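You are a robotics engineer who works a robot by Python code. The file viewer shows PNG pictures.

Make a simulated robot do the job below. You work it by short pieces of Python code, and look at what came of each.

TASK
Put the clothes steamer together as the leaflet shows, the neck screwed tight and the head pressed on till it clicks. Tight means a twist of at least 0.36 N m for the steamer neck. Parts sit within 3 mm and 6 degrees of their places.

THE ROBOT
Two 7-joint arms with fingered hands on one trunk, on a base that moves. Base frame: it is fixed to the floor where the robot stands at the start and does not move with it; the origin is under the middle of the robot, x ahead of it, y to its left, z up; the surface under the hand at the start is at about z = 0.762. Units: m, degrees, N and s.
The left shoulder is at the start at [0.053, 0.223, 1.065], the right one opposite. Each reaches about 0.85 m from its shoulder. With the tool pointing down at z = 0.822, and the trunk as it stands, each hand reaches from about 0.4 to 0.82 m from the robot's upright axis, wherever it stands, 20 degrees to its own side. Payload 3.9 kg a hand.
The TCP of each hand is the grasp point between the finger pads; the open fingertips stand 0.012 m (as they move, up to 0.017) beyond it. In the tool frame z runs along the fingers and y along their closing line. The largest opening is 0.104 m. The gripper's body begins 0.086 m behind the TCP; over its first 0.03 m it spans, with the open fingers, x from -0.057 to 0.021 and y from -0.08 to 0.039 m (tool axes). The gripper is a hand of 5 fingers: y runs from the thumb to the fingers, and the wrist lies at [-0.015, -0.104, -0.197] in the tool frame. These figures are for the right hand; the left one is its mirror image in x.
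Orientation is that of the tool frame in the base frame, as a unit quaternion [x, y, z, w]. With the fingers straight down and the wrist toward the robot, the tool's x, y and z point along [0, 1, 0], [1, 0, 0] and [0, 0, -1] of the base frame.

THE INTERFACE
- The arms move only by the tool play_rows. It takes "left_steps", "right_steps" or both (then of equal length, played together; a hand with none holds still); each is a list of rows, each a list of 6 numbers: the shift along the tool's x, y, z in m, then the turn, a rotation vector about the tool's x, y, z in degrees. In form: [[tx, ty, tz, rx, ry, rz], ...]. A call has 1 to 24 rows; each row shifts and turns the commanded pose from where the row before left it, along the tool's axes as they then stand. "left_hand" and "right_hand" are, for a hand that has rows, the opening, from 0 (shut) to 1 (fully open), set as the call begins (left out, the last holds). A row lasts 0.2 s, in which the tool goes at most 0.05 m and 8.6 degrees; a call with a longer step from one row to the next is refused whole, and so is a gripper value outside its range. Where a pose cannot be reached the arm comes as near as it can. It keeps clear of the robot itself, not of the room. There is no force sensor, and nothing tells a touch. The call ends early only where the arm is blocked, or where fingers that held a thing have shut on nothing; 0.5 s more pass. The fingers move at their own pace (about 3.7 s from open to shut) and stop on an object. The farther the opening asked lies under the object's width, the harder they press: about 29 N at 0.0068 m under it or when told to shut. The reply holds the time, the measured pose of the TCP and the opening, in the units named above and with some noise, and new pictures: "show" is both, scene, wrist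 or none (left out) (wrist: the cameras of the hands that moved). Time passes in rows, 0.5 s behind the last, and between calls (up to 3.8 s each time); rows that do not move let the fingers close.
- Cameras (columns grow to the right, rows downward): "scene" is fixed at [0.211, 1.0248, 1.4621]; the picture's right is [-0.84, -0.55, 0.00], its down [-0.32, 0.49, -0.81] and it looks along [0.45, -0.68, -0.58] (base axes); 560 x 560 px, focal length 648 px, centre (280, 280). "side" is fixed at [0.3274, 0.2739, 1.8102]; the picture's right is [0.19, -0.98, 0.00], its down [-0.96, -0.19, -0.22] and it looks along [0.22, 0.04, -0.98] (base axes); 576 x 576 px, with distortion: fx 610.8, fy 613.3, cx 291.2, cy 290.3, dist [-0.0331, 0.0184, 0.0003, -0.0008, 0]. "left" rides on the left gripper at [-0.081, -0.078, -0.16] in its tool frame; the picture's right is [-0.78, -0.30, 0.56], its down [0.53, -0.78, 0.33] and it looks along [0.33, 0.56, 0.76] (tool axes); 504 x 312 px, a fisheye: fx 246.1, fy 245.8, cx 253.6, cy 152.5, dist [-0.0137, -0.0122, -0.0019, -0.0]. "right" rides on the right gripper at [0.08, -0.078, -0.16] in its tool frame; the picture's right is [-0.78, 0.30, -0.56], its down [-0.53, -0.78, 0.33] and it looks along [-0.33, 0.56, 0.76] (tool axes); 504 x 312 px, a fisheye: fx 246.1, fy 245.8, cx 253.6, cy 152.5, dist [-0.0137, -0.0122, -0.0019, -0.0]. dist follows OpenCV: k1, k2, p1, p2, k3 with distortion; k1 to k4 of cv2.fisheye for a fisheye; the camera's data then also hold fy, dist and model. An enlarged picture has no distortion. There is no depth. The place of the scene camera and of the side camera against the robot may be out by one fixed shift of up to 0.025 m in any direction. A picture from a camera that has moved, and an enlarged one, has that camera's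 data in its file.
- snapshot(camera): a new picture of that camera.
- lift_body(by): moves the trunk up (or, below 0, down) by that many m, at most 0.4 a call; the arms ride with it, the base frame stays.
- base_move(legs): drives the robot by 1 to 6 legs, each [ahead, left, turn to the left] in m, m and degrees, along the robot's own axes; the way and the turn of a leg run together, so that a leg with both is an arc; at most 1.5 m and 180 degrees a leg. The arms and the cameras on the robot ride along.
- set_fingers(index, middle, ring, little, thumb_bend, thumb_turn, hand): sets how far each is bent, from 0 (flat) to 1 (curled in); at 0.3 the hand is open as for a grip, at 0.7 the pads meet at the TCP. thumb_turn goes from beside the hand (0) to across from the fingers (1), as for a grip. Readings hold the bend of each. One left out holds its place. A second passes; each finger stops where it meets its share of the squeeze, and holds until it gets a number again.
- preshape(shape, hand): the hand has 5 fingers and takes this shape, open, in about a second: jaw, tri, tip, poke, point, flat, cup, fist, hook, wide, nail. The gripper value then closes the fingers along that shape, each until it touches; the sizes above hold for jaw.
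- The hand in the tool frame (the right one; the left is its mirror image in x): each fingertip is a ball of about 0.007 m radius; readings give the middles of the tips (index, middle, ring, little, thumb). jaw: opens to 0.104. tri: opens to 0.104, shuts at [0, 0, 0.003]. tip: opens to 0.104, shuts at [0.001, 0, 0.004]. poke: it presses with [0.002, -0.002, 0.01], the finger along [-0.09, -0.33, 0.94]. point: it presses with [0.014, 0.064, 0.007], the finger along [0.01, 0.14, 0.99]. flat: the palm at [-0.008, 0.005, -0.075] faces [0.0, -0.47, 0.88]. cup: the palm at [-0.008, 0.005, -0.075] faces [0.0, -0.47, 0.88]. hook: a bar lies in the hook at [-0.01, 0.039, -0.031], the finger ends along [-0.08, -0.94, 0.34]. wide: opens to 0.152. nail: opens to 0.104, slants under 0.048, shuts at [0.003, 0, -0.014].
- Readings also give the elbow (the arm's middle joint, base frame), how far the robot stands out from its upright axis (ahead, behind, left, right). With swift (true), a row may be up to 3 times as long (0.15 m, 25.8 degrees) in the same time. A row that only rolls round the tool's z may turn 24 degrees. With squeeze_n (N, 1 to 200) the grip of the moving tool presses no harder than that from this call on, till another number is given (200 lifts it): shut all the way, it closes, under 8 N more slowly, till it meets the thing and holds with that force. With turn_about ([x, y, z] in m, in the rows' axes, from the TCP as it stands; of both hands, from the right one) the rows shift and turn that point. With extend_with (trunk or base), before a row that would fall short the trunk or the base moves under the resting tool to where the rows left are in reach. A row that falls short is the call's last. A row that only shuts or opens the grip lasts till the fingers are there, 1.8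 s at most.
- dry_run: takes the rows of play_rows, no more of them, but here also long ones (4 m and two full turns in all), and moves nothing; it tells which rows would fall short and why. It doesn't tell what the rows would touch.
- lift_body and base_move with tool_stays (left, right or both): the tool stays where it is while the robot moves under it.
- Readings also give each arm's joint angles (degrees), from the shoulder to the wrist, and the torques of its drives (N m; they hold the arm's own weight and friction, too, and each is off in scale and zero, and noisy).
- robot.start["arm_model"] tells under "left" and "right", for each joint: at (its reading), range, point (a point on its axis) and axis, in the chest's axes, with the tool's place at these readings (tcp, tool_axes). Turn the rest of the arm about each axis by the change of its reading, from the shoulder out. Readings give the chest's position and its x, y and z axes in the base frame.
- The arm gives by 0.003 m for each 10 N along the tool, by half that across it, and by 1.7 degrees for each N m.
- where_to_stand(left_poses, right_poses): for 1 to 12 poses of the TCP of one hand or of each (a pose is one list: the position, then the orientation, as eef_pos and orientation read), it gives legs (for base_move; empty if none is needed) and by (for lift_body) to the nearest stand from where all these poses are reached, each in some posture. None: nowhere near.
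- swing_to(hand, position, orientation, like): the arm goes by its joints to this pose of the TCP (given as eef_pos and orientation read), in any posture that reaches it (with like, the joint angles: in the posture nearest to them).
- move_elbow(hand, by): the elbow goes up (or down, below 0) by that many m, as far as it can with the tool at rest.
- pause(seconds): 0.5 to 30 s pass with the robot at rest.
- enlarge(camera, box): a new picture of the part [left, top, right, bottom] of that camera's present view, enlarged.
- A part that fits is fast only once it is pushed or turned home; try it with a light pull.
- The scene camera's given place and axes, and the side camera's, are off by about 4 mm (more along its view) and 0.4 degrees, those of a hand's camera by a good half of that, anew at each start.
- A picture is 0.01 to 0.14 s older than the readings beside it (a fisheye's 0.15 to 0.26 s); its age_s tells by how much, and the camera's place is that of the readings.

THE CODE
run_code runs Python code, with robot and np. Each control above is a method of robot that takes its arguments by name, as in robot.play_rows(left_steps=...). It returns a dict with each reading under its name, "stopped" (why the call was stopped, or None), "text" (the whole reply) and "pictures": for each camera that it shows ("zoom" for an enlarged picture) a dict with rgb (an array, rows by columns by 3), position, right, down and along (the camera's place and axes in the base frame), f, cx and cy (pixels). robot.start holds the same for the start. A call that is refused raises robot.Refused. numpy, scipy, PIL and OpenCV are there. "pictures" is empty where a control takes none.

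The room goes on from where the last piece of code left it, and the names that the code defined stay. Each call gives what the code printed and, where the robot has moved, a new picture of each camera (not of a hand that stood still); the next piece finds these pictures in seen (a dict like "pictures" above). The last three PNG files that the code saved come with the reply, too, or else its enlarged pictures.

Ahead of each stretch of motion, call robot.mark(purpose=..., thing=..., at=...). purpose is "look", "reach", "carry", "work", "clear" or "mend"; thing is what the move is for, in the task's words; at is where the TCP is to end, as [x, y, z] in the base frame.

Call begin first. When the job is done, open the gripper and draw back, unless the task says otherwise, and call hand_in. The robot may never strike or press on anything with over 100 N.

Request:
begin()

```text
The code runs in /workdir/runs/start0.
time_s: 0.0
left_eef_pos: [0.338, 0.501, 1.0392]
left_orientation: [0.708, 0.707, 0.0, 0.001]
left_finger_gap: 0.1039
left_shape: jaw
left_bend: [0.3, 0.3, 0.3, 0.3, 0.3, 0.97]
left_fingertips: [[-0.0058, 0.0571, 0.0031], [0.0108, 0.0586, 0.0039], [0.0274, 0.0599, 0.0], [0.0422, 0.057, -0.0189], [-0.0004, -0.0594, 0.0027]]
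left_joint angles: [10.7, 73.4, 52.5, 112.5, 83.2, -110.1, 9.6]
left_joint torques: [3.91, 14.68, 4.96, -1.67, -0.23, 0.52, -0.01]
left_elbow: [0.0715, 0.5386, 0.988]
right_eef_pos: [0.4321, 0.0622, 1.0722]
right_orientation: [0.707, 0.707, -0.002, 0.0]
right_finger_gap: 0.1039
right_shape: jaw
right_bend: [0.3, 0.3, 0.3, 0.3, 0.3, 0.97]
right_fingertips: [[0.0056, 0.059, 0.0024], [-0.0108, 0.0593, 0.0041], [-0.0283, 0.0583, -0.0001], [-0.0428, 0.0577, -0.0185], [0.0001, -0.0593, 0.0022]]
right_joint angles: [119.0, 7.1, -72.4, 100.2, -104.1, 107.5, -91.5]
right_joint torques: [14.5, 1.87, 6.8, -1.91, -0.79, 0.0, -0.03]
right_elbow: [0.3564, -0.2409, 1.183]
trunk travel left (down, up): [-0.187, 0.204]
robot x, y, heading: [0.0012, -0.0019, -0.1]
stands out: [0.508, 0.42, 0.605, 0.303]
chest position: [0.0131, 0.0025, 1.0694]
chest axes: [[0.9888, -0.0004, -0.1495], [0.0, 1.0, -0.0024], [0.1495, 0.0024, 0.9888]]
at 0 s; pictures: scene, right, left, side
```

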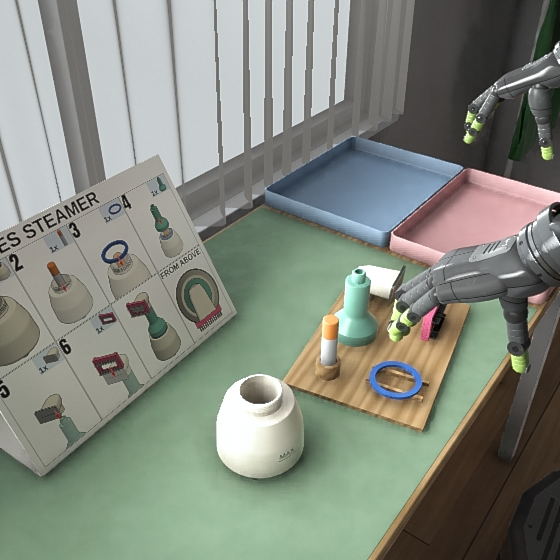

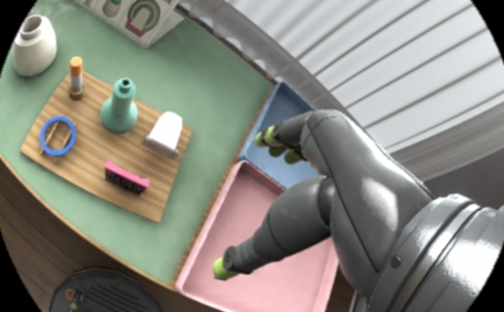

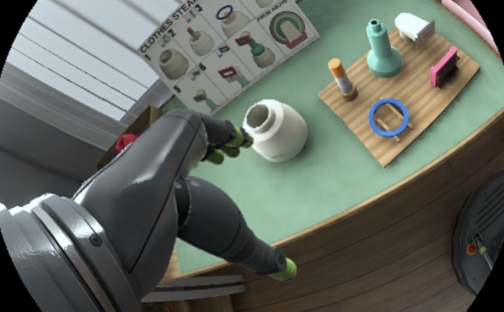

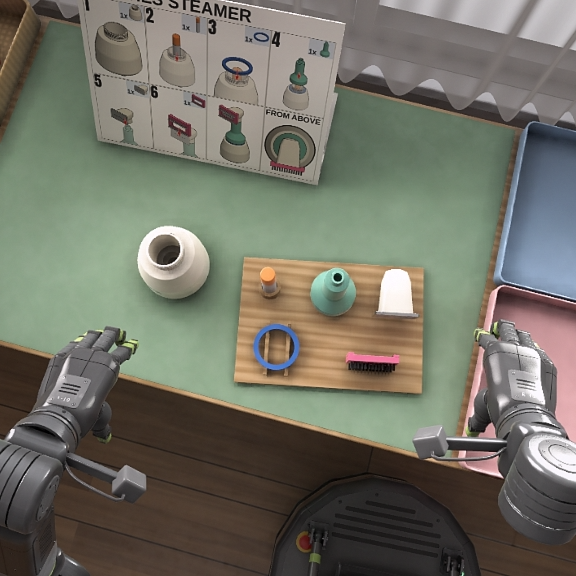

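```python
from PIL import Image
def sv(r,name,key='zoom'):
    Image.fromarray(r['pictures'][key]['rgb']).save(name)
r=robot.enlarge(camera='side',box=[80,0,215,135]); print(r['text']); print({k:v for k,v in r['pictures']['zoom'].items() if k!='rgb'}, r['pictures']['zoom']['rgb'].shape)
r=robot.enlarge(camera='side',box=[205,0,345,140])
r=robot.enlarge(camera='side',box=[85,60,215,190])
```

```text
4.21 times; it has an f, cx and cy of its own
{'position': array([0.3274, 0.2739, 1.8102]), 'right': array([ 0.1901, -0.9818,  0.    ]), 'down': array([-0.9574, -0.1854, -0.2214]), 'along': array([ 0.2174,  0.0421, -0.9752]), 'f': 2573.0, 'cx': 897.1, 'cy': 1229.0, 'age_s': 0.083} (576, 576, 3)
at 0 s; pictures: 002_zoom.png, 003_zoom.png, 004_zoom.png
```

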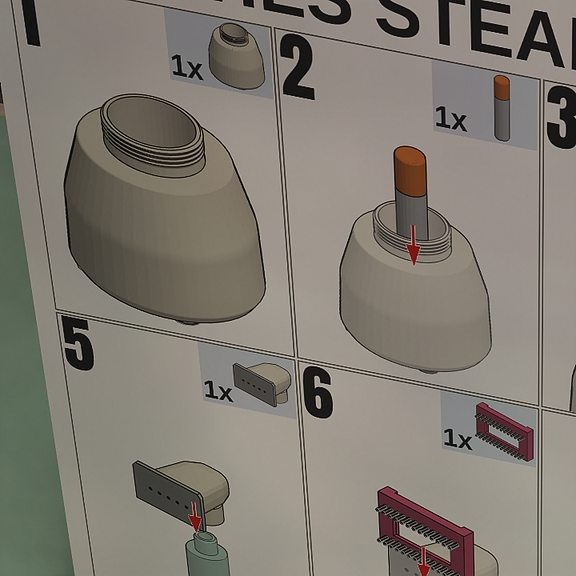

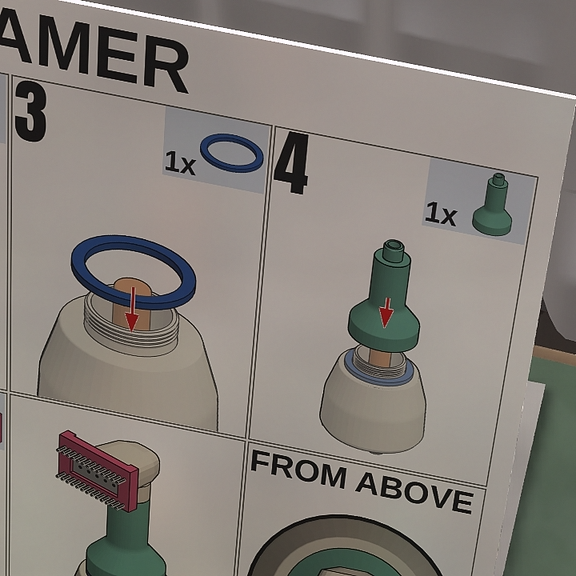

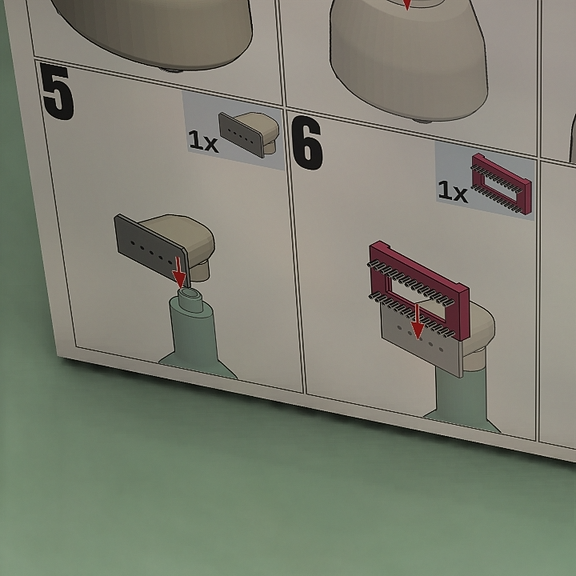

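```python
r=robot.enlarge(camera='side',box=[205,80,325,200])
r=robot.enlarge(camera='scene',box=[115,245,240,370])
r=robot.enlarge(camera='scene',box=[0,310,150,460])
```

```text
at 0 s; pictures: 005_zoom.png, 006_zoom.png, 007_zoom.png
```

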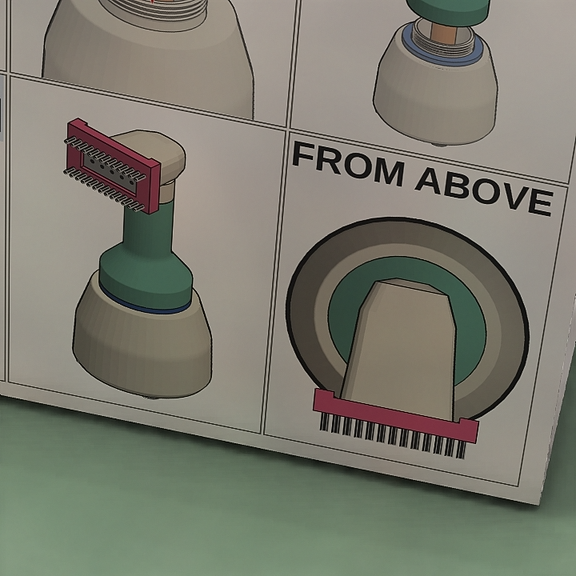

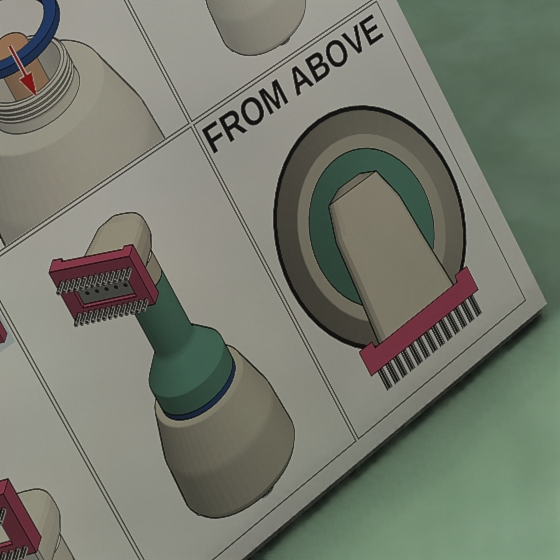

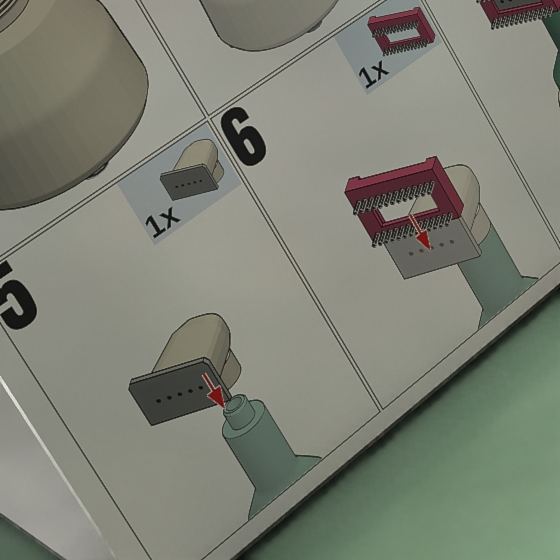

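```python
Z={}
def zoom(cam,box,name=None):
    r=robot.enlarge(camera=cam,box=box)
    p=r['pictures']['zoom']
    if name: Z[name]=p
    return p
zoom('side',[228,228,428,428],'s_board');
zoom('scene',[280,245,475,440],'c_board');
zoom('scene',[200,365,320,485],'c_tank');
```

```text
at 0 s; pictures: 008_zoom.png, 009_zoom.png, 010_zoom.png
```

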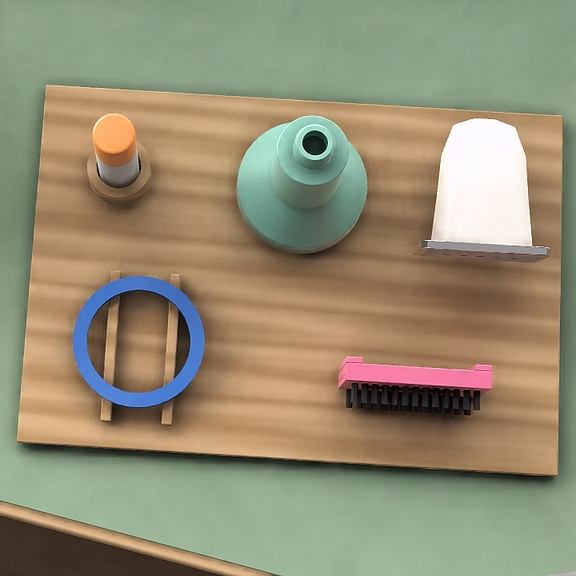

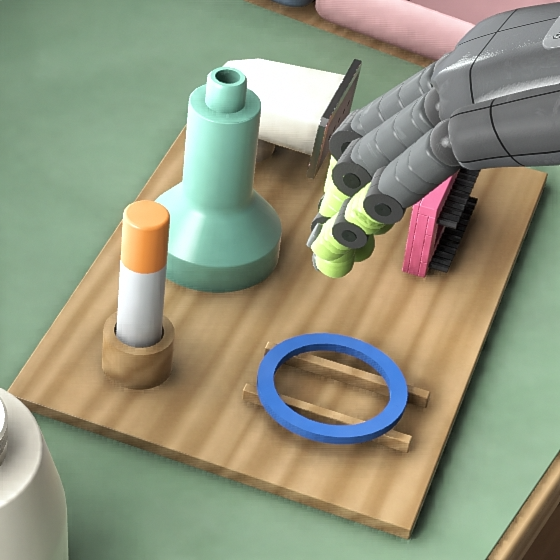

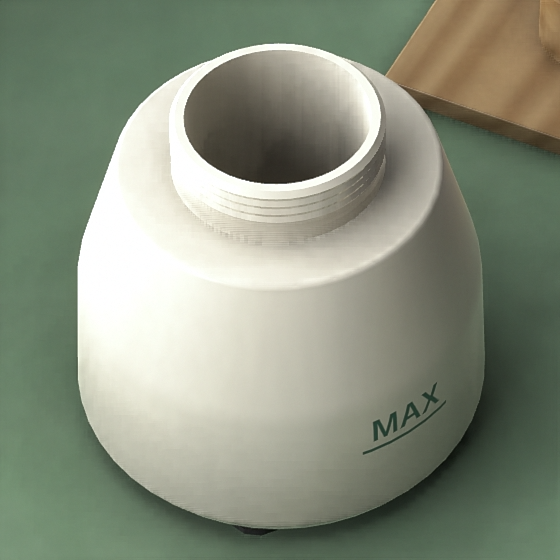

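```python
zoom('side',[126,214,222,310],'s_tank');
zoom('side',[350,245,446,341],'s_head');
zoom('side',[325,315,421,411],'s_brush');
```

```text
at 0 s; pictures: 011_zoom.png, 012_zoom.png, 013_zoom.png
```

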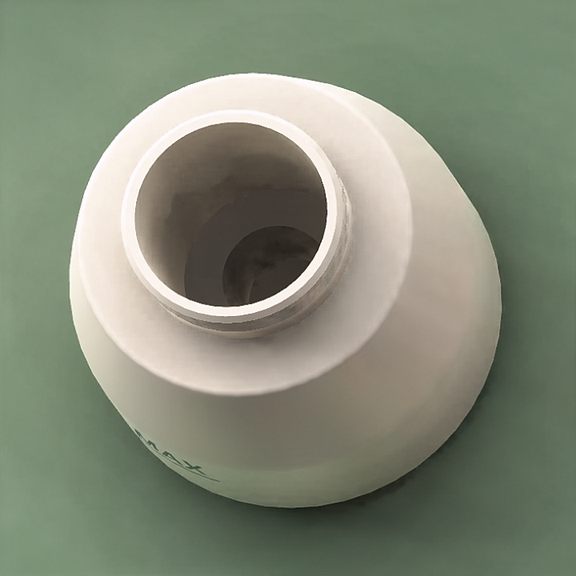

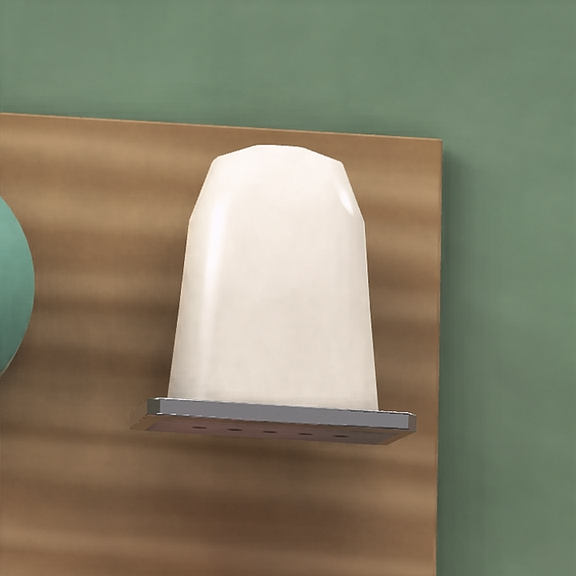

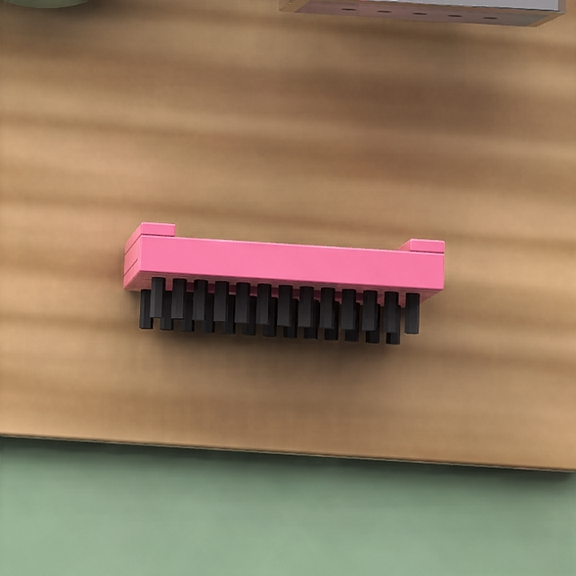

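```python
zoom('scene',[325,252,418,345],'c_head');
zoom('scene',[385,270,478,363],'c_brush');
zoom('scene',[285,300,378,393],'c_filter');
```

```text
at 0 s; pictures: 014_zoom.png, 015_zoom.png, 016_zoom.png
```

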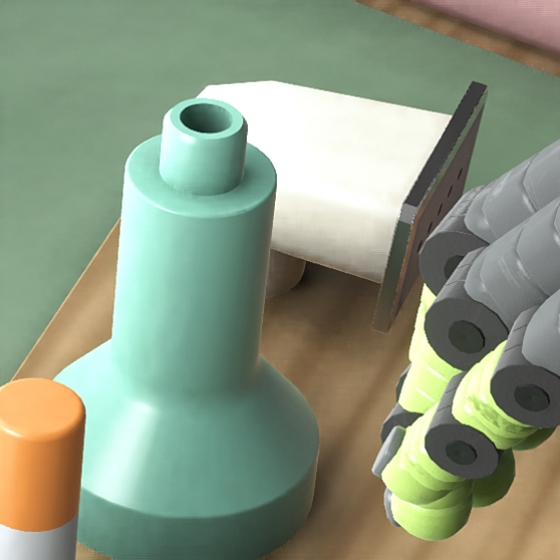

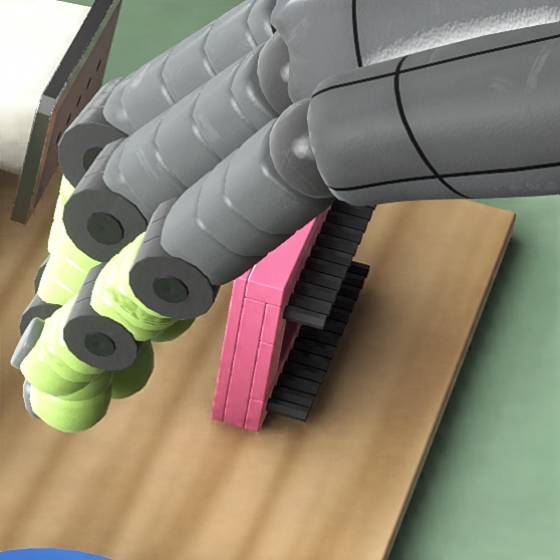

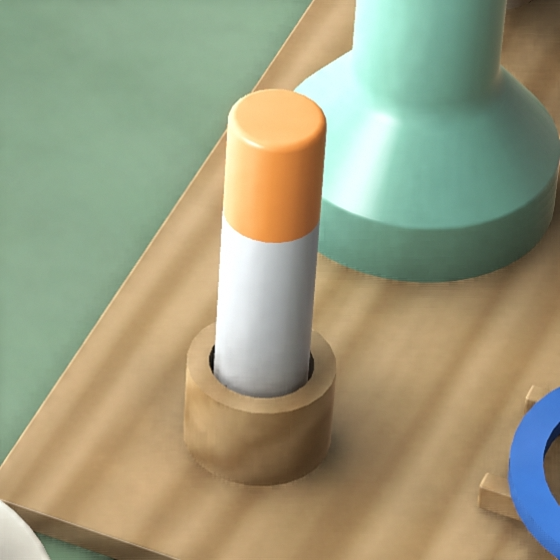

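```python
zoom('right',[90,70,210,200],'r_a');
zoom('left',[355,0,480,110],'l_a');
zoom('left',[230,85,320,175],'l_tank');
print(robot.start.keys())
print(robot.start['arm_model'])
```

```text
dict_keys(['stopped', 'text', 'time_s', 'left_eef_pos', 'left_orientation', 'left_finger_gap', 'left_shape', 'left_bend', 'left_fingertips', 'left_joint angles', 'left_joint torques', 'left_elbow', 'right_eef_pos', 'right_orientation', 'right_finger_gap', 'right_shape', 'right_bend', 'right_fingertips', 'right_joint angles', 'right_joint torques', 'right_elbow', 'trunk travel left (down, up)', 'robot x, y, heading', 'stands out', 'chest position', 'chest axes', 'pictures', 'arm_model'])
{'left': {'at': [10.69, 73.38, 52.46, 112.54, 83.17, -110.12, 9.56], 'range': [[-66.0, 170.0], [-23.0, 147.0], [-147.0, 147.0], [2.0, 144.0], [-164.0, 164.0], [-115.0, 115.0], [-172.0, 172.0]], 'point': [[0.039, 0.151, 0.0009], [0.0389, 0.2205, 0.001], [0.0441, 0.3147, -0.0263], [0.0654, 0.5391, -0.0731], [0.1088, 0.5431, 0.0156], [0.1914, 0.5102, 0.2011], [0.2307, 0.5103, 0.1626]], 'axis': [[0.0004, -1.0, -0.0024], [0.9825, -0.0001, 0.1863], [-0.053, -0.9589, 0.2788], [0.8879, -0.1729, -0.4263], [-0.4017, 0.1599, -0.9017], [-0.117, -0.9855, -0.1226], [-0.7146, -0.0022, 0.6995]], 'slides': [False, False, False, False, False, False, False], 'tcp': [0.3242, 0.4958, 0.0216], 'tool_axes': [[0.0008, 1.0, 0.004], [0.9887, -0.0013, 0.1498], [0.1498, 0.0038, -0.9887]]}, 'right': {'at': [119.02, 7.06, -72.43, 100.23, -104.08, 107.51, -91.53], 'range': [[-66.0, 170.0], [-23.0, 147.0], [-147.0, 147.0], [2.0, 144.0], [-164.0, 164.0], [-115.0, 115.0], [-172.0, 172.0]], 'point': [[0.0391, -0.1561, 0.0001], [0.0391, -0.2256, 0.0], [0.1243, -0.2378, 0.0473], [0.3224, -0.2473, 0.1643], [0.3201, -0.1542, 0.1974], [0.2795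, 0.0416, 0.2452], [0.3187, 0.0418, 0.2067]], 'axis': [[0.0004, -1.0, -0.0024], [0.4859, 0.0023, -0.874], [0.8674, -0.1238, 0.4819], [-0.4955, -0.3018, 0.8145], [-0.1979, 0.9523, 0.2324], [-0.6998, 0.0288, -0.7138], [0.7141, 0.0032, -0.7]], 'slides': [False, False, False, False, False, False, False], 'tcp': [0.4121, 0.0574, 0.0658], 'tool_axes': [[-0.0008, 1.0, 0.0038], [0.9888, 0.0002, 0.149], [0.149, 0.0039, -0.9888]]}}
at 0 s; pictures: 017_zoom.png, 018_zoom.png, 019_zoom.png
```

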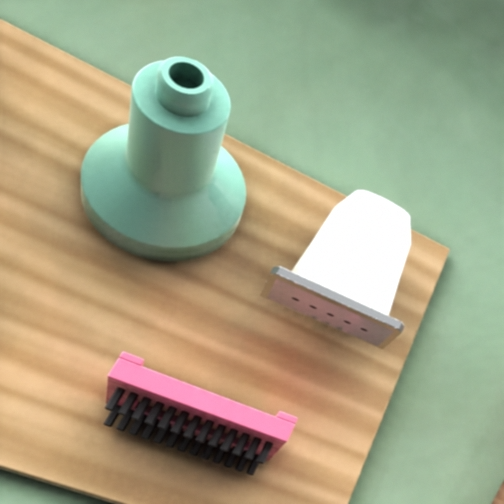

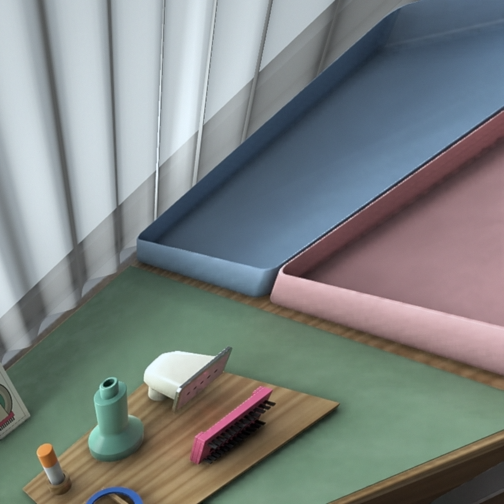

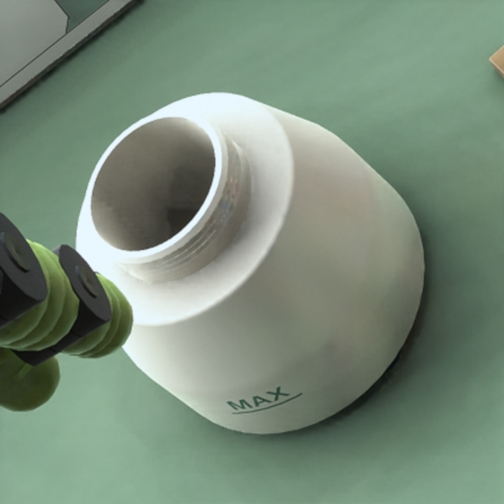

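```python
zoom('left',[385,0,445,60],'l_head');
zoom('left',[420,38,484,102],'l_brush');
zoom('left',[350,10,422,82],'l_neck');
for k in ['l_head','l_brush','l_neck','r_a','l_tank','s_tank','c_tank']:
    print(k,{a:b for a,b in Z[k].items() if a!='rgb'})
for k,p in robot.start['pictures'].items(): print(k,{a:b for a,b in p.items() if a!='rgb'})
```

```text
l_head {'position': array([0.2588, 0.4204, 1.1993]), 'right': array([-0.298 , -0.776 , -0.5559]), 'down': array([-0.7763,  0.5359, -0.3319]), 'along': array([ 0.5555,  0.3327, -0.7621]), 'f': 767.7, 'cx': -486.1, 'cy': 817.8, 'age_s': 0.251}
l_brush {'position': array([0.2588, 0.4204, 1.1993]), 'right': array([-0.298 , -0.776 , -0.5559]), 'down': array([-0.7763,  0.5359, -0.3319]), 'along': array([ 0.5555,  0.3327, -0.7621]), 'f': 582.0, 'cx': -482.8, 'cy': 570.7, 'age_s': 0.251}
l_neck {'position': array([0.2588, 0.4204, 1.1993]), 'right': array([-0.298 , -0.776 , -0.5559]), 'down': array([-0.7763,  0.5359, -0.3319]), 'along': array([ 0.5555,  0.3327, -0.7621]), 'f': 889.3, 'cx': -380.6, 'cy': 765.5, 'age_s': 0.251}
r_a {'position': array([0.3545, 0.1449, 1.2307]), 'right': array([ 0.2989, -0.7754,  0.5563]), 'down': array([-0.7764, -0.5364, -0.3306]), 'along': array([ 0.5548, -0.3331, -0.7624]), 'f': 765.2, 'cx': 641.1, 'cy': 323.8, 'age_s': 0.219}
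l_tank {'position': array([0.2588, 0.4204, 1.1993]), 'right': array([-0.298 , -0.776 , -0.5559]), 'down': array([-0.7763,  0.5359, -0.3319]), 'along': array([ 0.5555,  0.3327, -0.7621]), 'f': 1312.3, 'cx': 130.1, 'cy': 380.3, 'age_s': 0.251}
s_tank {'position': array([0.3274, 0.2739, 1.8102]), 'right': array([ 0.1901, -0.9818,  0.    ]), 'down': array([-0.9574, -0.1854, -0.2214]), 'along': array([ 0.2174,  0.0421, -0.9752]), 'f': 3651.1, 'cx': 989.7, 'cy': 456.9, 'age_s': 0.083}
c_tank {'position': array([0.211 , 1.0248, 1.4621]), 'right': array([-0.8355, -0.5495,  0.    ]), 'down': array([-0.3194,  0.4857, -0.8137]), 'along': array([ 0.4471, -0.6798, -0.5813]), 'f': 3024.7, 'cx': 373.3, 'cy': -396.7, 'age_s': 0.111}
scene {'position': array([0.211 , 1.0248, 1.4621]), 'right': array([-0.8355, -0.5495,  0.    ]), 'down': array([-0.3194,  0.4857, -0.8137]), 'along': array([ 0.4471, -0.6798, -0.5813]), 'f': 648.2, 'cx': 280.0, 'cy': 280.0, 'age_s': 0.111}
right {'position': array([0.3545, 0.1449, 1.2307]), 'right': array([ 0.2989, -0.7754,  0.5563]), 'down': array([-0.7764, -0.5364, -0.3306]), 'along': array([ 0.5548, -0.3331, -0.7624]), 'f': 246.1, 'cx': 253.6, 'cy': 152.5, 'fy': 245.8, 'dist': array([-0.0137, -0.0122, -0.0019, -0.    ]), 'model': 'fisheye', 'age_s': 0.219}
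left {'position': array([0.2588, 0.4204, 1.1993]), 'right': array([-0.298 , -0.776 , -0.5559]), 'down': array([-0.7763,  0.5359, -0.3319]), 'along': array([ 0.5555,  0.3327, -0.7621]), 'f': 246.1, 'cx': 253.6, 'cy': 152.5, 'fy': 245.8, 'dist': array([-0.0137, -0.0122, -0.0019, -0.    ]), 'model': 'fisheye', 'age_s': 0.251}
side {'position': array([0.3274, 0.2739, 1.8102]), 'right': array([ 0.1901, -0.9818,  0.    ]), 'down': array([-0.9574, -0.1854, -0.2214]), 'along': array([ 0.2174,  0.0421, -0.9752]), 'f': 610.8, 'cx': 291.2, 'cy': 290.3, 'fy': 613.3, 'dist': array([-0.0331,  0.0184,  0.0003, -0.0008,  0.    ]), 'model': 'radial', 'age_s': 0.083}
at 0 s; pictures: 020_zoom.png, 021_zoom.png, 022_zoom.png
```

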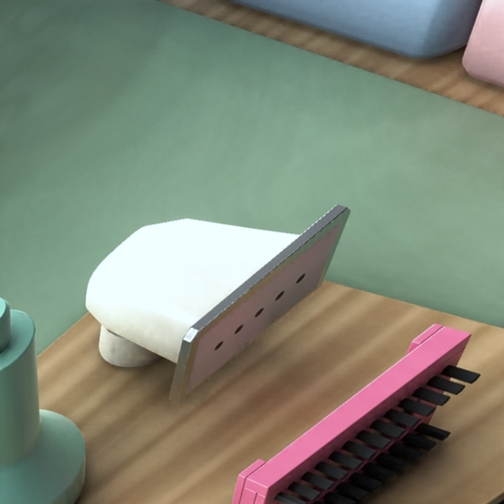

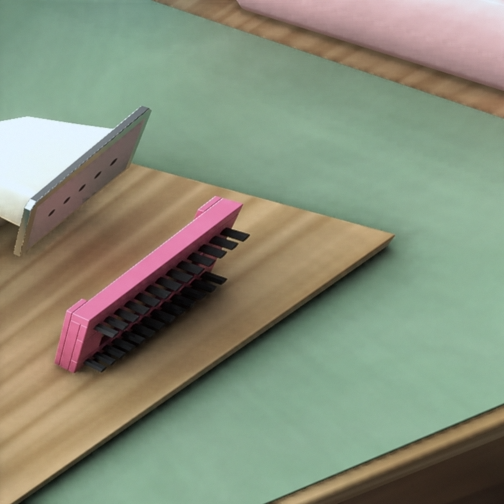

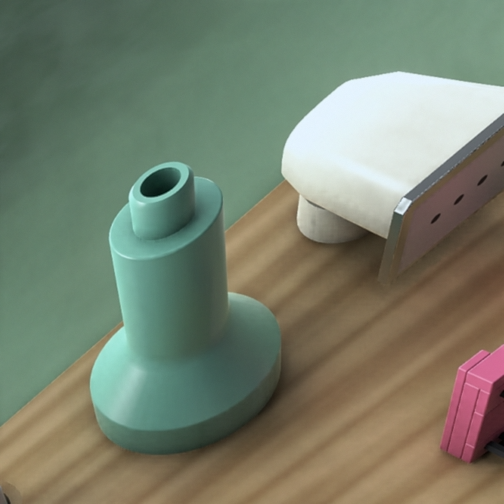

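```python
zoom('left',[310,48,374,112],'l_filter');
zoom('left',[350,90,430,170],'l_ring');
zoom('right',[5,8,75,78],'r_tank');
```

```text
at 0 s; pictures: 023_zoom.png, 024_zoom.png, 025_zoom.png
```

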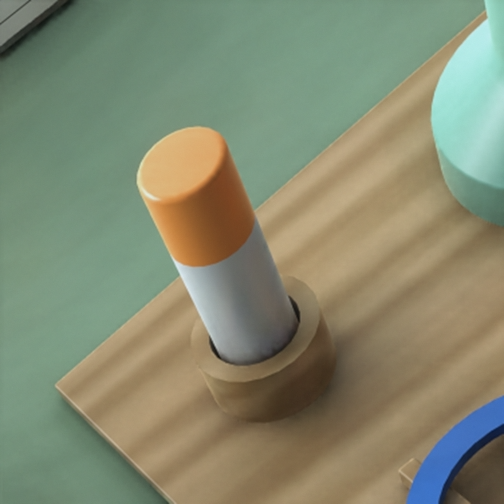

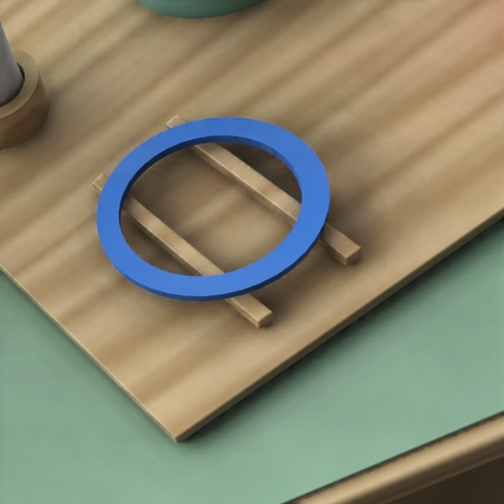

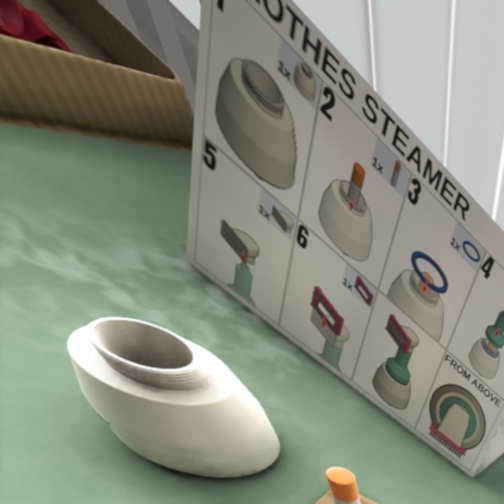

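```python
zoom('right',[48,48,108,108],'r_filter');
zoom('right',[15,100,85,170],'r_ring');
zoom('right',[98,152,172,226],'r_brush');
```

```text
at 0 s; pictures: 026_zoom.png, 027_zoom.png, 028_zoom.png
```

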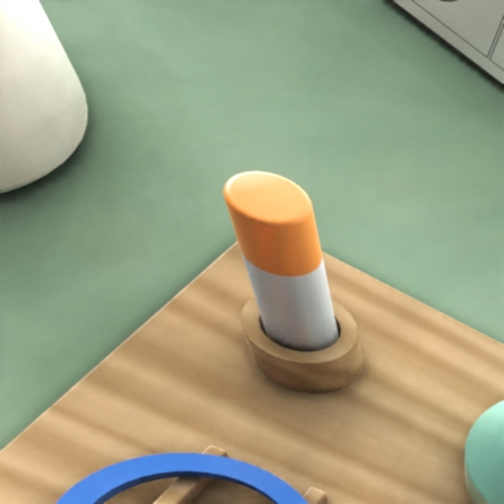

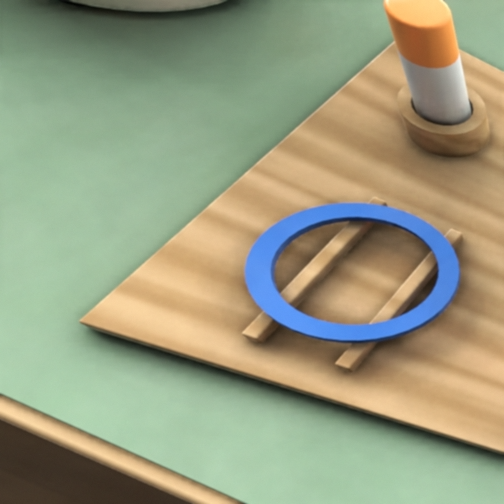

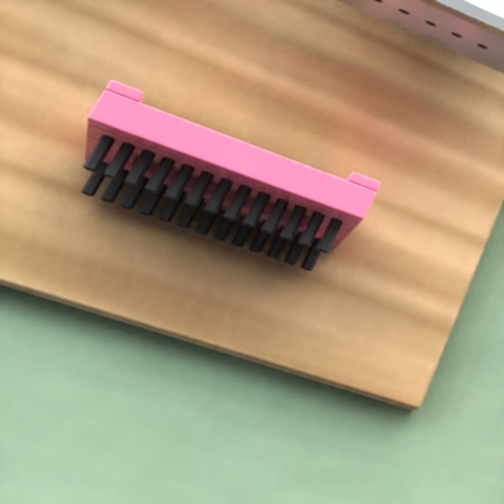

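```python
from scipy.spatial.transform import Rotation as Rot
from scipy.optimize import least_squares
import cv2
np.set_printoptions(precision=4,suppress=True,linewidth=150)
CAMS=['scene','side','left','right']
pref={'c':'scene','s':'side','l':'left','r':'right'}
for k in Z: Z[k]['cam']=pref[k[0]]
def zoom(cam,box,name=None):
    r=robot.enlarge(camera=cam,box=[float(b) for b in box])
    p=r['pictures']['zoom']; p['cam']=cam
    if name: Z[name]=p
    return p
COR={c:np.zeros(6) for c in CAMS}  # in camera axes: dpos, drot(rad)
def campose(p,cor=None):
    c=(cor or COR)[p['cam']]
    R=np.array([p['right'],p['down'],p['along']]).T
    U,_,V=np.linalg.svd(R);R=U@V
    return np.array(p['position'])+R@c[:3], R@Rot.from_rotvec(c[3:]).as_matrix()
def proj(p,X,cor=None):
    t,R=campose(p,cor); q=(np.asarray(X)-t)@R
    x=q[...,0]/q[...,2];y=q[...,1]/q[...,2]
    m=p.get('model')
    if m=='fisheye':
        rr=np.hypot(q[...,0],q[...,1]);th=np.arctan2(rr,q[...,2]);k=p['dist']
        td=th*(1+k[0]*th**2+k[1]*th**4+k[2]*th**6+k[3]*th**8);x=q[...,0]/rr*td;y=q[...,1]/rr*td
    elif m=='radial':
        k1,k2,p1,p2,k3=p['dist'];r2=x*x+y*y;g=1+k1*r2+k2*r2**2+k3*r2**3
        x,y=x*g+2*p1*x*y+p2*(r2+2*x*x),y*g+p1*(r2+2*y*y)+2*p2*x*y
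    return np.stack([p['f']*x+p['cx'],p.get('fy',p['f'])*y+p['cy']],-1)
def ray(p,uv,cor=None):
    t,R=campose(p,cor); d=R@np.array([(uv[0]-p['cx'])/p['f'],(uv[1]-p['cy'])/p['f'],1]); return t,d/np.linalg.norm(d)
def onz(p,uv,z):
    if isinstance(p,str):p=Z[p]
    t,d=ray(p,uv); return t+d*(z-t[2])/d[2]
def tri(obs,cor=None):
    A=np.zeros((3,3));b=np.zeros(3)
    for k,uv in obs:
        t,d=ray(Z[k],uv,cor);M=np.eye(3)-np.outer(d,d);A+=M;b+=M@t
    X=np.linalg.solve(A,b);res=[]
    for k,uv in obs:
        t,d=ray(Z[k],uv,cor);res.append(np.linalg.norm(np.cross(X-t,d)))
    return X,np.array(res)*1000
OBS={
'BFL':[('s_board',(47.5,85)),('l_filter',(56,385))],
'BNL':[('s_board',(17,441)),('c_board',(409,532)),('l_ring',(177,438)),('r_ring',(80,321))],
'BNR':[('s_board',(557,474)),('c_brush',(516,213)),('l_brush',(394,235)),('r_brush',(421,406))],
'BFR':[('s_head',(442,139)),('r_a',(449,248))],
'neck':[('s_board',(314.5,143)),('c_head',(204,117)),('r_a',(186,74)),('l_neck',(161,182))],
'filt':[('s_board',(114,134)),('c_filter',(277,118)),('l_filter',(181,163)),('r_filter',(267,196))],
'tank':[('s_tank',(231,214)),('c_tank',(277,116)),('l_tank',(153,184)),('r_tank',(141,345))],
'ring':[('s_board',(138.5,341)),('c_board',(333,385)),('l_ring',(213.5,205)),('r_ring',(355,268))],
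'hole':[('s_head',(270,432)),('l_head',(259,313)),('r_a',(330,315))],
'brTR':[('s_brush',(444,289)),('l_brush',(243,205)),('r_brush',(364,217))],
'brTL':[('s_brush',(139,271)),('l_brush',(90,321)),('r_brush',(89,119)),('c_brush',(283,307))],
}
for k,o in OBS.items():
    print(k,*tri(o))
    h=[x for x in o if x[0][0] in 'lr'];f=[x for x in o if x[0][0] in 'cs']
    if len(h)>1:print('   hand',*tri(h))
    if len(f)>1:print('   fix ',*tri(f))
zoom('scene',[450,70,560,180],'c_rh');zoom('scene',[380,270,540,430],'c_lh');zoom('side',[60,310,156,406],'s_lh');
```

```text
BFL [0.6037 0.4131 0.7661] [1.4169 1.4169]
BNL [0.3886 0.3878 0.754 ] [2.6911 4.1846 3.7877 5.142 ]
   hand [0.3888 0.3858 0.7652] [2.0935 2.0935]
   fix  [0.3872 0.3862 0.7474] [0.2634 0.2634]
BNR [0.4323 0.0655 0.7531] [3.152  5.2489 6.2718 4.5614]
   hand [0.432  0.0683 0.7657] [2.5538 2.5538]
   fix  [0.4306 0.0648 0.7465] [0.7801 0.7801]
BFR [0.6369 0.101  0.7901] [0.7179 0.7179]
neck [0.5716 0.2489 0.8823] [3.9957 6.6657 5.4483 4.7081]
   hand [0.57   0.2486 0.8907] [1.8431 1.8431]
   fix  [0.5715 0.2466 0.8726] [0.7788 0.7788]
filt [0.5594 0.3596 0.8645] [4.0124 6.4651 4.1667 5.317 ]
   hand [0.5584 0.3584 0.8725] [1.4715 1.4715]
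   fix  [0.5591 0.3575 0.8548] [0.129 0.129]
tank [0.5672 0.5335 0.8601] [3.8714 5.4981 3.7134 3.9048]
   hand [0.5645 0.53   0.8684] [0.269 0.269]
   fix  [0.5682 0.5319 0.8508] [0.5284 0.5284]
ring [0.4593 0.3274 0.7698] [2.6567 5.5829 5.4318 6.2733]
   hand [0.4573 0.3259 0.7837] [3.0053 3.0053]
   fix  [0.4585 0.3256 0.7612] [0.3073 0.3073]
hole [0.5412 0.1394 0.8073] [2.4745 1.3714 3.1456]
   hand [0.5437 0.1392 0.805 ] [1.9225 1.9225]
brTR [0.4655 0.1227 0.8185] [2.7234 1.4297 3.8712]
   hand [0.4674 0.1227 0.8169] [2.5161 2.5161]
brTL [0.4571 0.2036 0.8024] [3.1039 7.3084 5.4724 7.2274]
   hand [0.456  0.2041 0.8169] [2.0453 2.0453]
   fix  [0.4553 0.2018 0.7928] [0.0167 0.0167]
at 0 s; pictures: 029_zoom.png, 030_zoom.png, 031_zoom.png
```

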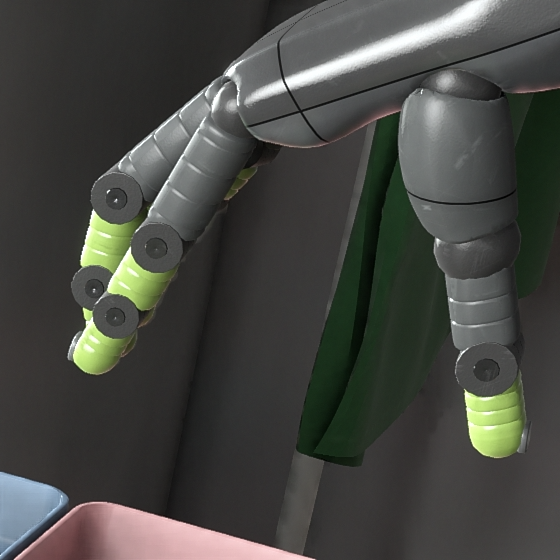

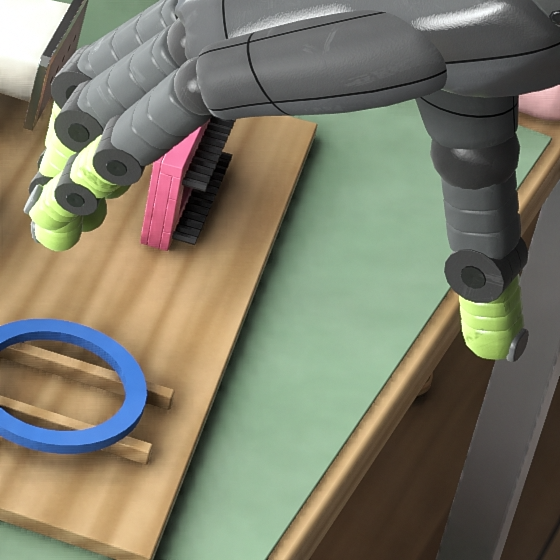

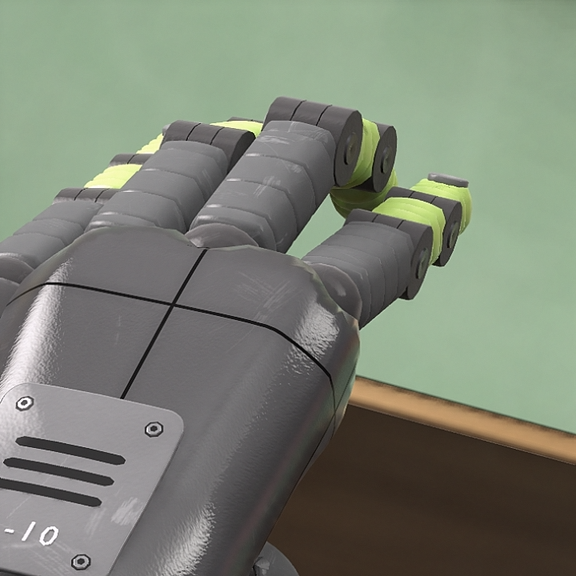

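```python
S=robot.start
def pose(h,r=None):
    r=r or S
    return np.array(r[h+'_eef_pos']),Rot.from_quat(r[h+'_orientation'])
def tips(h,r=None):
    r=r or S
    p,R=pose(h,r);return p+R.apply(np.array(r[h+'_fingertips']))
def zat(cam,X,half,name):
    base=dict(cur[cam]);base['cam']=cam
    u,v=proj(base,X);H,W=base['rgb'].shape[:2]
    u=np.clip(u,half,W-half);v=np.clip(v,half,H-half)
    return zoom(cam,[round(u-half),round(v-half),round(u+half),round(v+half)],name)
cur=dict(robot.start['pictures'])
def draw(name,pts=(),curves=(),out=None,rad=None):
    p=Z[name];im=p['rgb'].copy()
    for X in pts:
        u=proj(p,X);d=np.linalg.norm(X-campose(p)[0])
        cv2.circle(im,(int(u[0]*16),int(u[1]*16)),32,(255,0,0),-1,cv2.LINE_AA,4)
        if rad:
            t=campose(p)[0];n=(X-t)/d;a=np.cross(n,[0,1,0.1]);a/=np.linalg.norm(a);b=np.cross(n,a);th=np.linspace(0,6.283,40)[:,None]
            cv2.polylines(im,[np.round((proj(p,X+rad*(np.cos(th)*a+np.sin(th)*b))-.5)*16).astype(np.int32)],False,(255,0,0),1,cv2.LINE_AA,4)
    for C in curves:
        cv2.polylines(im,[np.round((proj(p,np.array(C))-.5)*16).astype(np.int32)],False,(255,0,0),1,cv2.LINE_AA,4)
    if out: Image.fromarray(im).save(out)
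    return im
def mont(ims,out):
    H=max(i.shape[0] for i in ims)
    Image.fromarray(np.hstack([np.pad(i,((0,H-i.shape[0]),(0,0),(0,0))) for i in ims])).save(out)
TL=tips('left');TR=tips('right')
zat('left',TL[4],30,'l_th');zat('right',TR[4],30,'r_th');zat('left',TL[0],30,'l_ix');zat('right',TR[0],30,'r_ix');zat('side',TL[4],48,'s_lth');zat('side',TR[0],48,'s_rh')
mont([draw(k,TL if k[0]=='l' else TR,rad=.007) for k in ['l_th','l_ix','r_th','r_ix']],'a.png')
mont([draw('c_lh',TL,rad=.007),draw('c_rh',TR,rad=.007)],'b.png')
mont([draw('s_lh',TL,rad=.007),draw('s_lth',TL,rad=.007),draw('s_rh',TR,rad=.007)],'c.png')
```

```text
at 0 s; pictures: b.png, c.png
```

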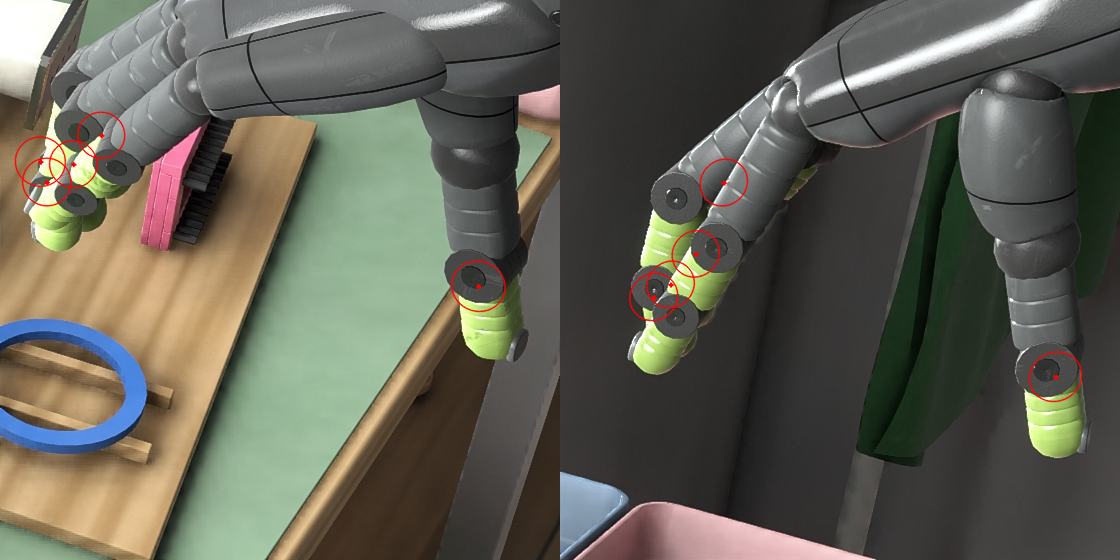

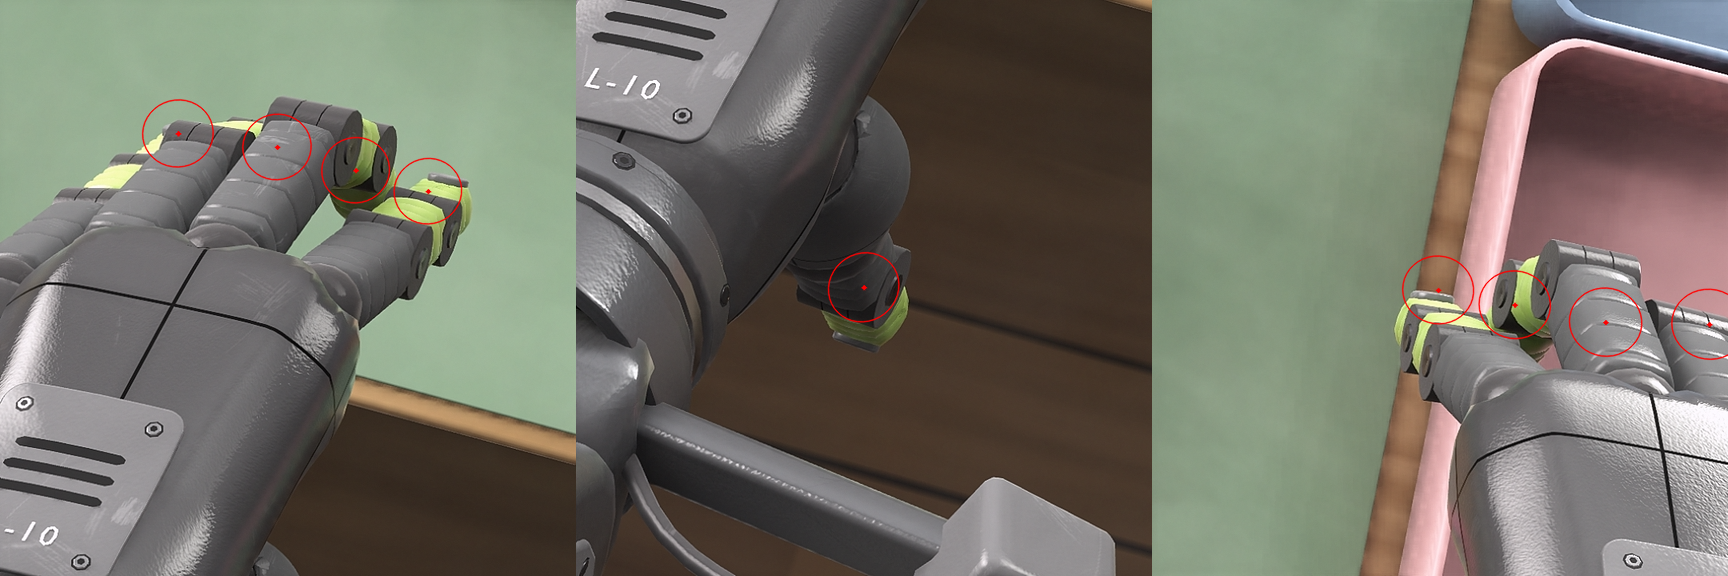

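View /workdir/runs/start0/a.png

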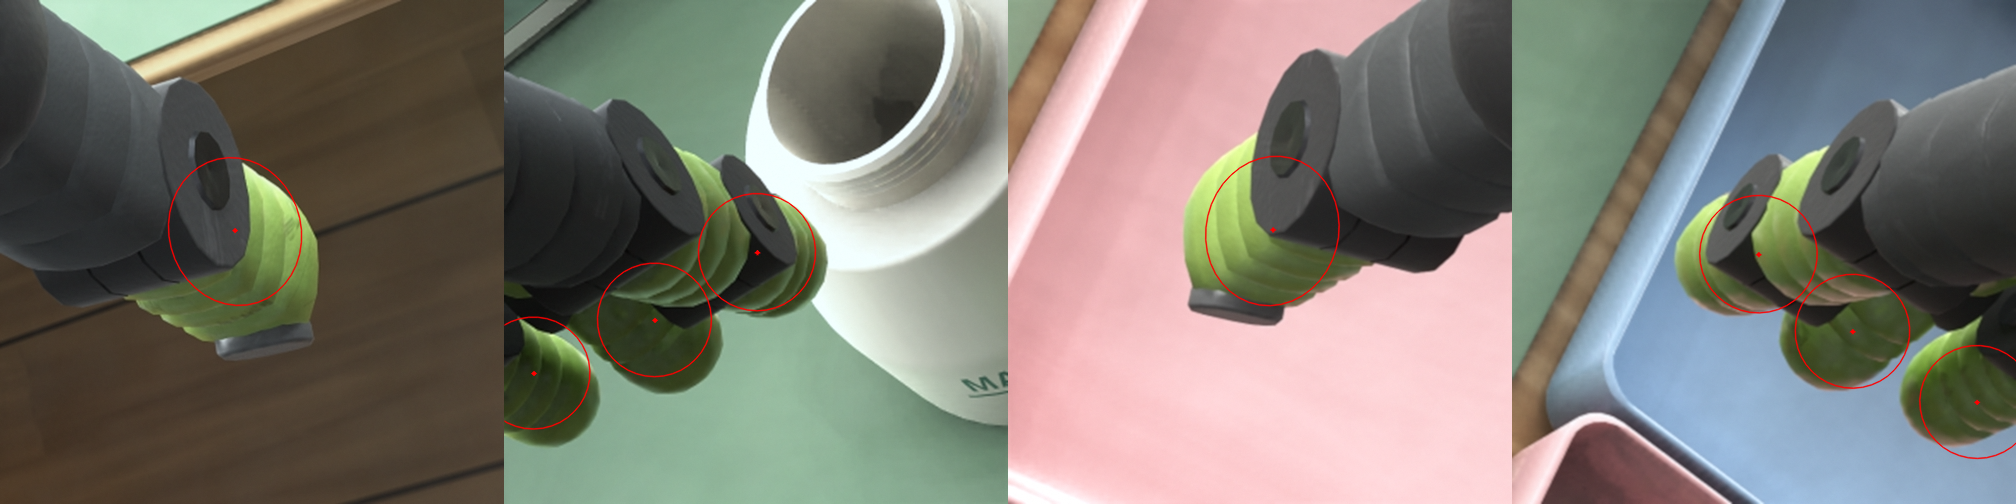

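```python
KN=[('l_th',(246,262),TL[4]),('l_ix',(266,259),TL[0]),('l_ix',(162,337),TL[1]),('l_ix',(41,390),TL[2]),
('r_th',(249,222),TR[4]),('r_ix',(220,258),TR[0]),('r_ix',(324,335),TR[1]),('r_ix',(445,389),TR[2]),
('c_lh',(490,334),TL[4]),('c_lh',(57,227),TL[2]),('c_lh',(83,208),TL[1]),('c_rh',(495,431),TR[4]),('c_rh',(96,351),TR[0]),
('s_lth',(293,305),TL[4]),('s_lh',(438,208),TL[0]),('s_rh',(277,322),TR[0])]
def perp(p,uv,X,cor):
    t,d=ray(p,uv,cor);return np.cross(X-t,d)
def bundle(OBS,KN,extra=None):
    names=list(OBS)
    def unpack(x):
        cor={c:x[6*i:6*i+6].copy() for i,c in enumerate(CAMS)}
        sh=x[24:27]
        for c in ['scene','side']:
            p=cur[c];R=np.array([p['right'],p['down'],p['along']]);cor[c][:3]+=R@sh
        return cor,sh,dict(zip(names,x[27:].reshape(-1,3)))
    def f(x):
        cor,sh,P=unpack(x);r=[]
        for i,c in enumerate(CAMS):
            s=np.array([.003,.003,.005,.005,.005,.005])*(1 if i<2 else .6);r+=list(x[6*i:6*i+6]/s)
        r+=list(sh/.015)
        for n in names:
            for k,uv in OBS[n]: r+=list(perp(Z[k],uv,P[n],cor)/Z[k].get('sig',.0005))
        for k,uv,X in KN: r+=list(perp(Z[k],uv,X,cor)/.0012)
        zs=np.array([P[n][2] for n in ['BFL','BNL','BNR','BFR']]);r+=list((zs-zs.mean())/.0003)
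        if extra:r+=list(extra(P))
        return np.array(r)
    x0=np.r_[np.zeros(27),np.concatenate([tri(OBS[n])[0] for n in names])]
    s=least_squares(f,x0,loss='soft_l1',x_scale=.001)
    return unpack(s.x),s
(cor,sh,P),s=bundle(OBS,KN)
COR=cor
print(sh,s.cost);print(s.x[:24].reshape(4,6))
for k,o in OBS.items(): print(k,*tri(o))
for k,uv,X in KN: print(k,np.linalg.norm(perp(Z[k],uv,X,cor))*1000)
C=np.linalg.inv(s.jac.T@s.jac);print(np.sqrt(np.diag(C))[27:].reshape(-1,3))
```

```text
[ 0.0063 -0.0007  0.0068] 28.460384731630192
[[-0.0004 -0.0007  0.0039  0.0059  0.0051 -0.003 ]
 [-0.001   0.0006 -0.0013 -0.0008 -0.0016 -0.0061]
 [-0.0015 -0.0011  0.002   0.0041 -0.0011 -0.0024]
 [ 0.0022  0.0001 -0.0013 -0.0018  0.0001  0.0019]]
BFL [0.6085 0.4147 0.7675] [0.1648 0.1648]
BNL [0.3906 0.3857 0.7672] [0.255  0.0428 0.0851 0.2424]
BNR [0.4339 0.068  0.7676] [0.3273 0.5195 0.6588 0.3546]
BFR [0.6518 0.0974 0.7673] [0.009 0.009]
neck [0.5729 0.2484 0.891 ] [0.3996 0.5995 0.172  0.3439]
filt [0.5604 0.3584 0.8735] [0.2869 0.0703 0.3374 0.2021]
tank [0.5681 0.5309 0.8689] [0.8154 0.5272 0.3637 1.5854]
ring [0.4606 0.3262 0.7821] [0.5949 0.4889 1.5318 1.0852]
hole [0.5465 0.1384 0.8047] [0.0844 0.3482 0.3369]
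brTR [0.4698 0.1216 0.8165] [0.3512 0.1157 0.3534]
brTL [0.4586 0.2038 0.8144] [0.1413 1.4637 0.3863 1.3945]
l_th 0.6696347861920318
l_ix 1.0926592934900956
l_ix 0.20013236705095147
l_ix 0.12192260805840369
r_th 0.3732338034074234
r_ix 1.2971584827505118
r_ix 1.1099926235448796
r_ix 0.9306394893209059
c_lh 0.414094542555493
c_lh 0.7175513953848006
c_lh 0.6293999359349971
c_rh 1.1929724906116206
c_rh 1.1727015132103746
s_lth 0.698972715634939
s_lh 0.7418866276576653
s_rh 0.5451528854158801
[[0.0013 0.0008 0.0017]
 [0.0008 0.0007 0.0017]
 [0.0009 0.001  0.0017]
 [0.0014 0.001  0.0017]
 [0.001  0.0006 0.0014]
 [0.0009 0.0006 0.0013]
 [0.0011 0.0008 0.0014]
 [0.0009 0.0007 0.0018]
 [0.0011 0.0009 0.002 ]
 [0.0009 0.0009 0.0019]
 [0.0009 0.0007 0.0022]]
at 0 s; pictures: none, as the robot has not moved
```

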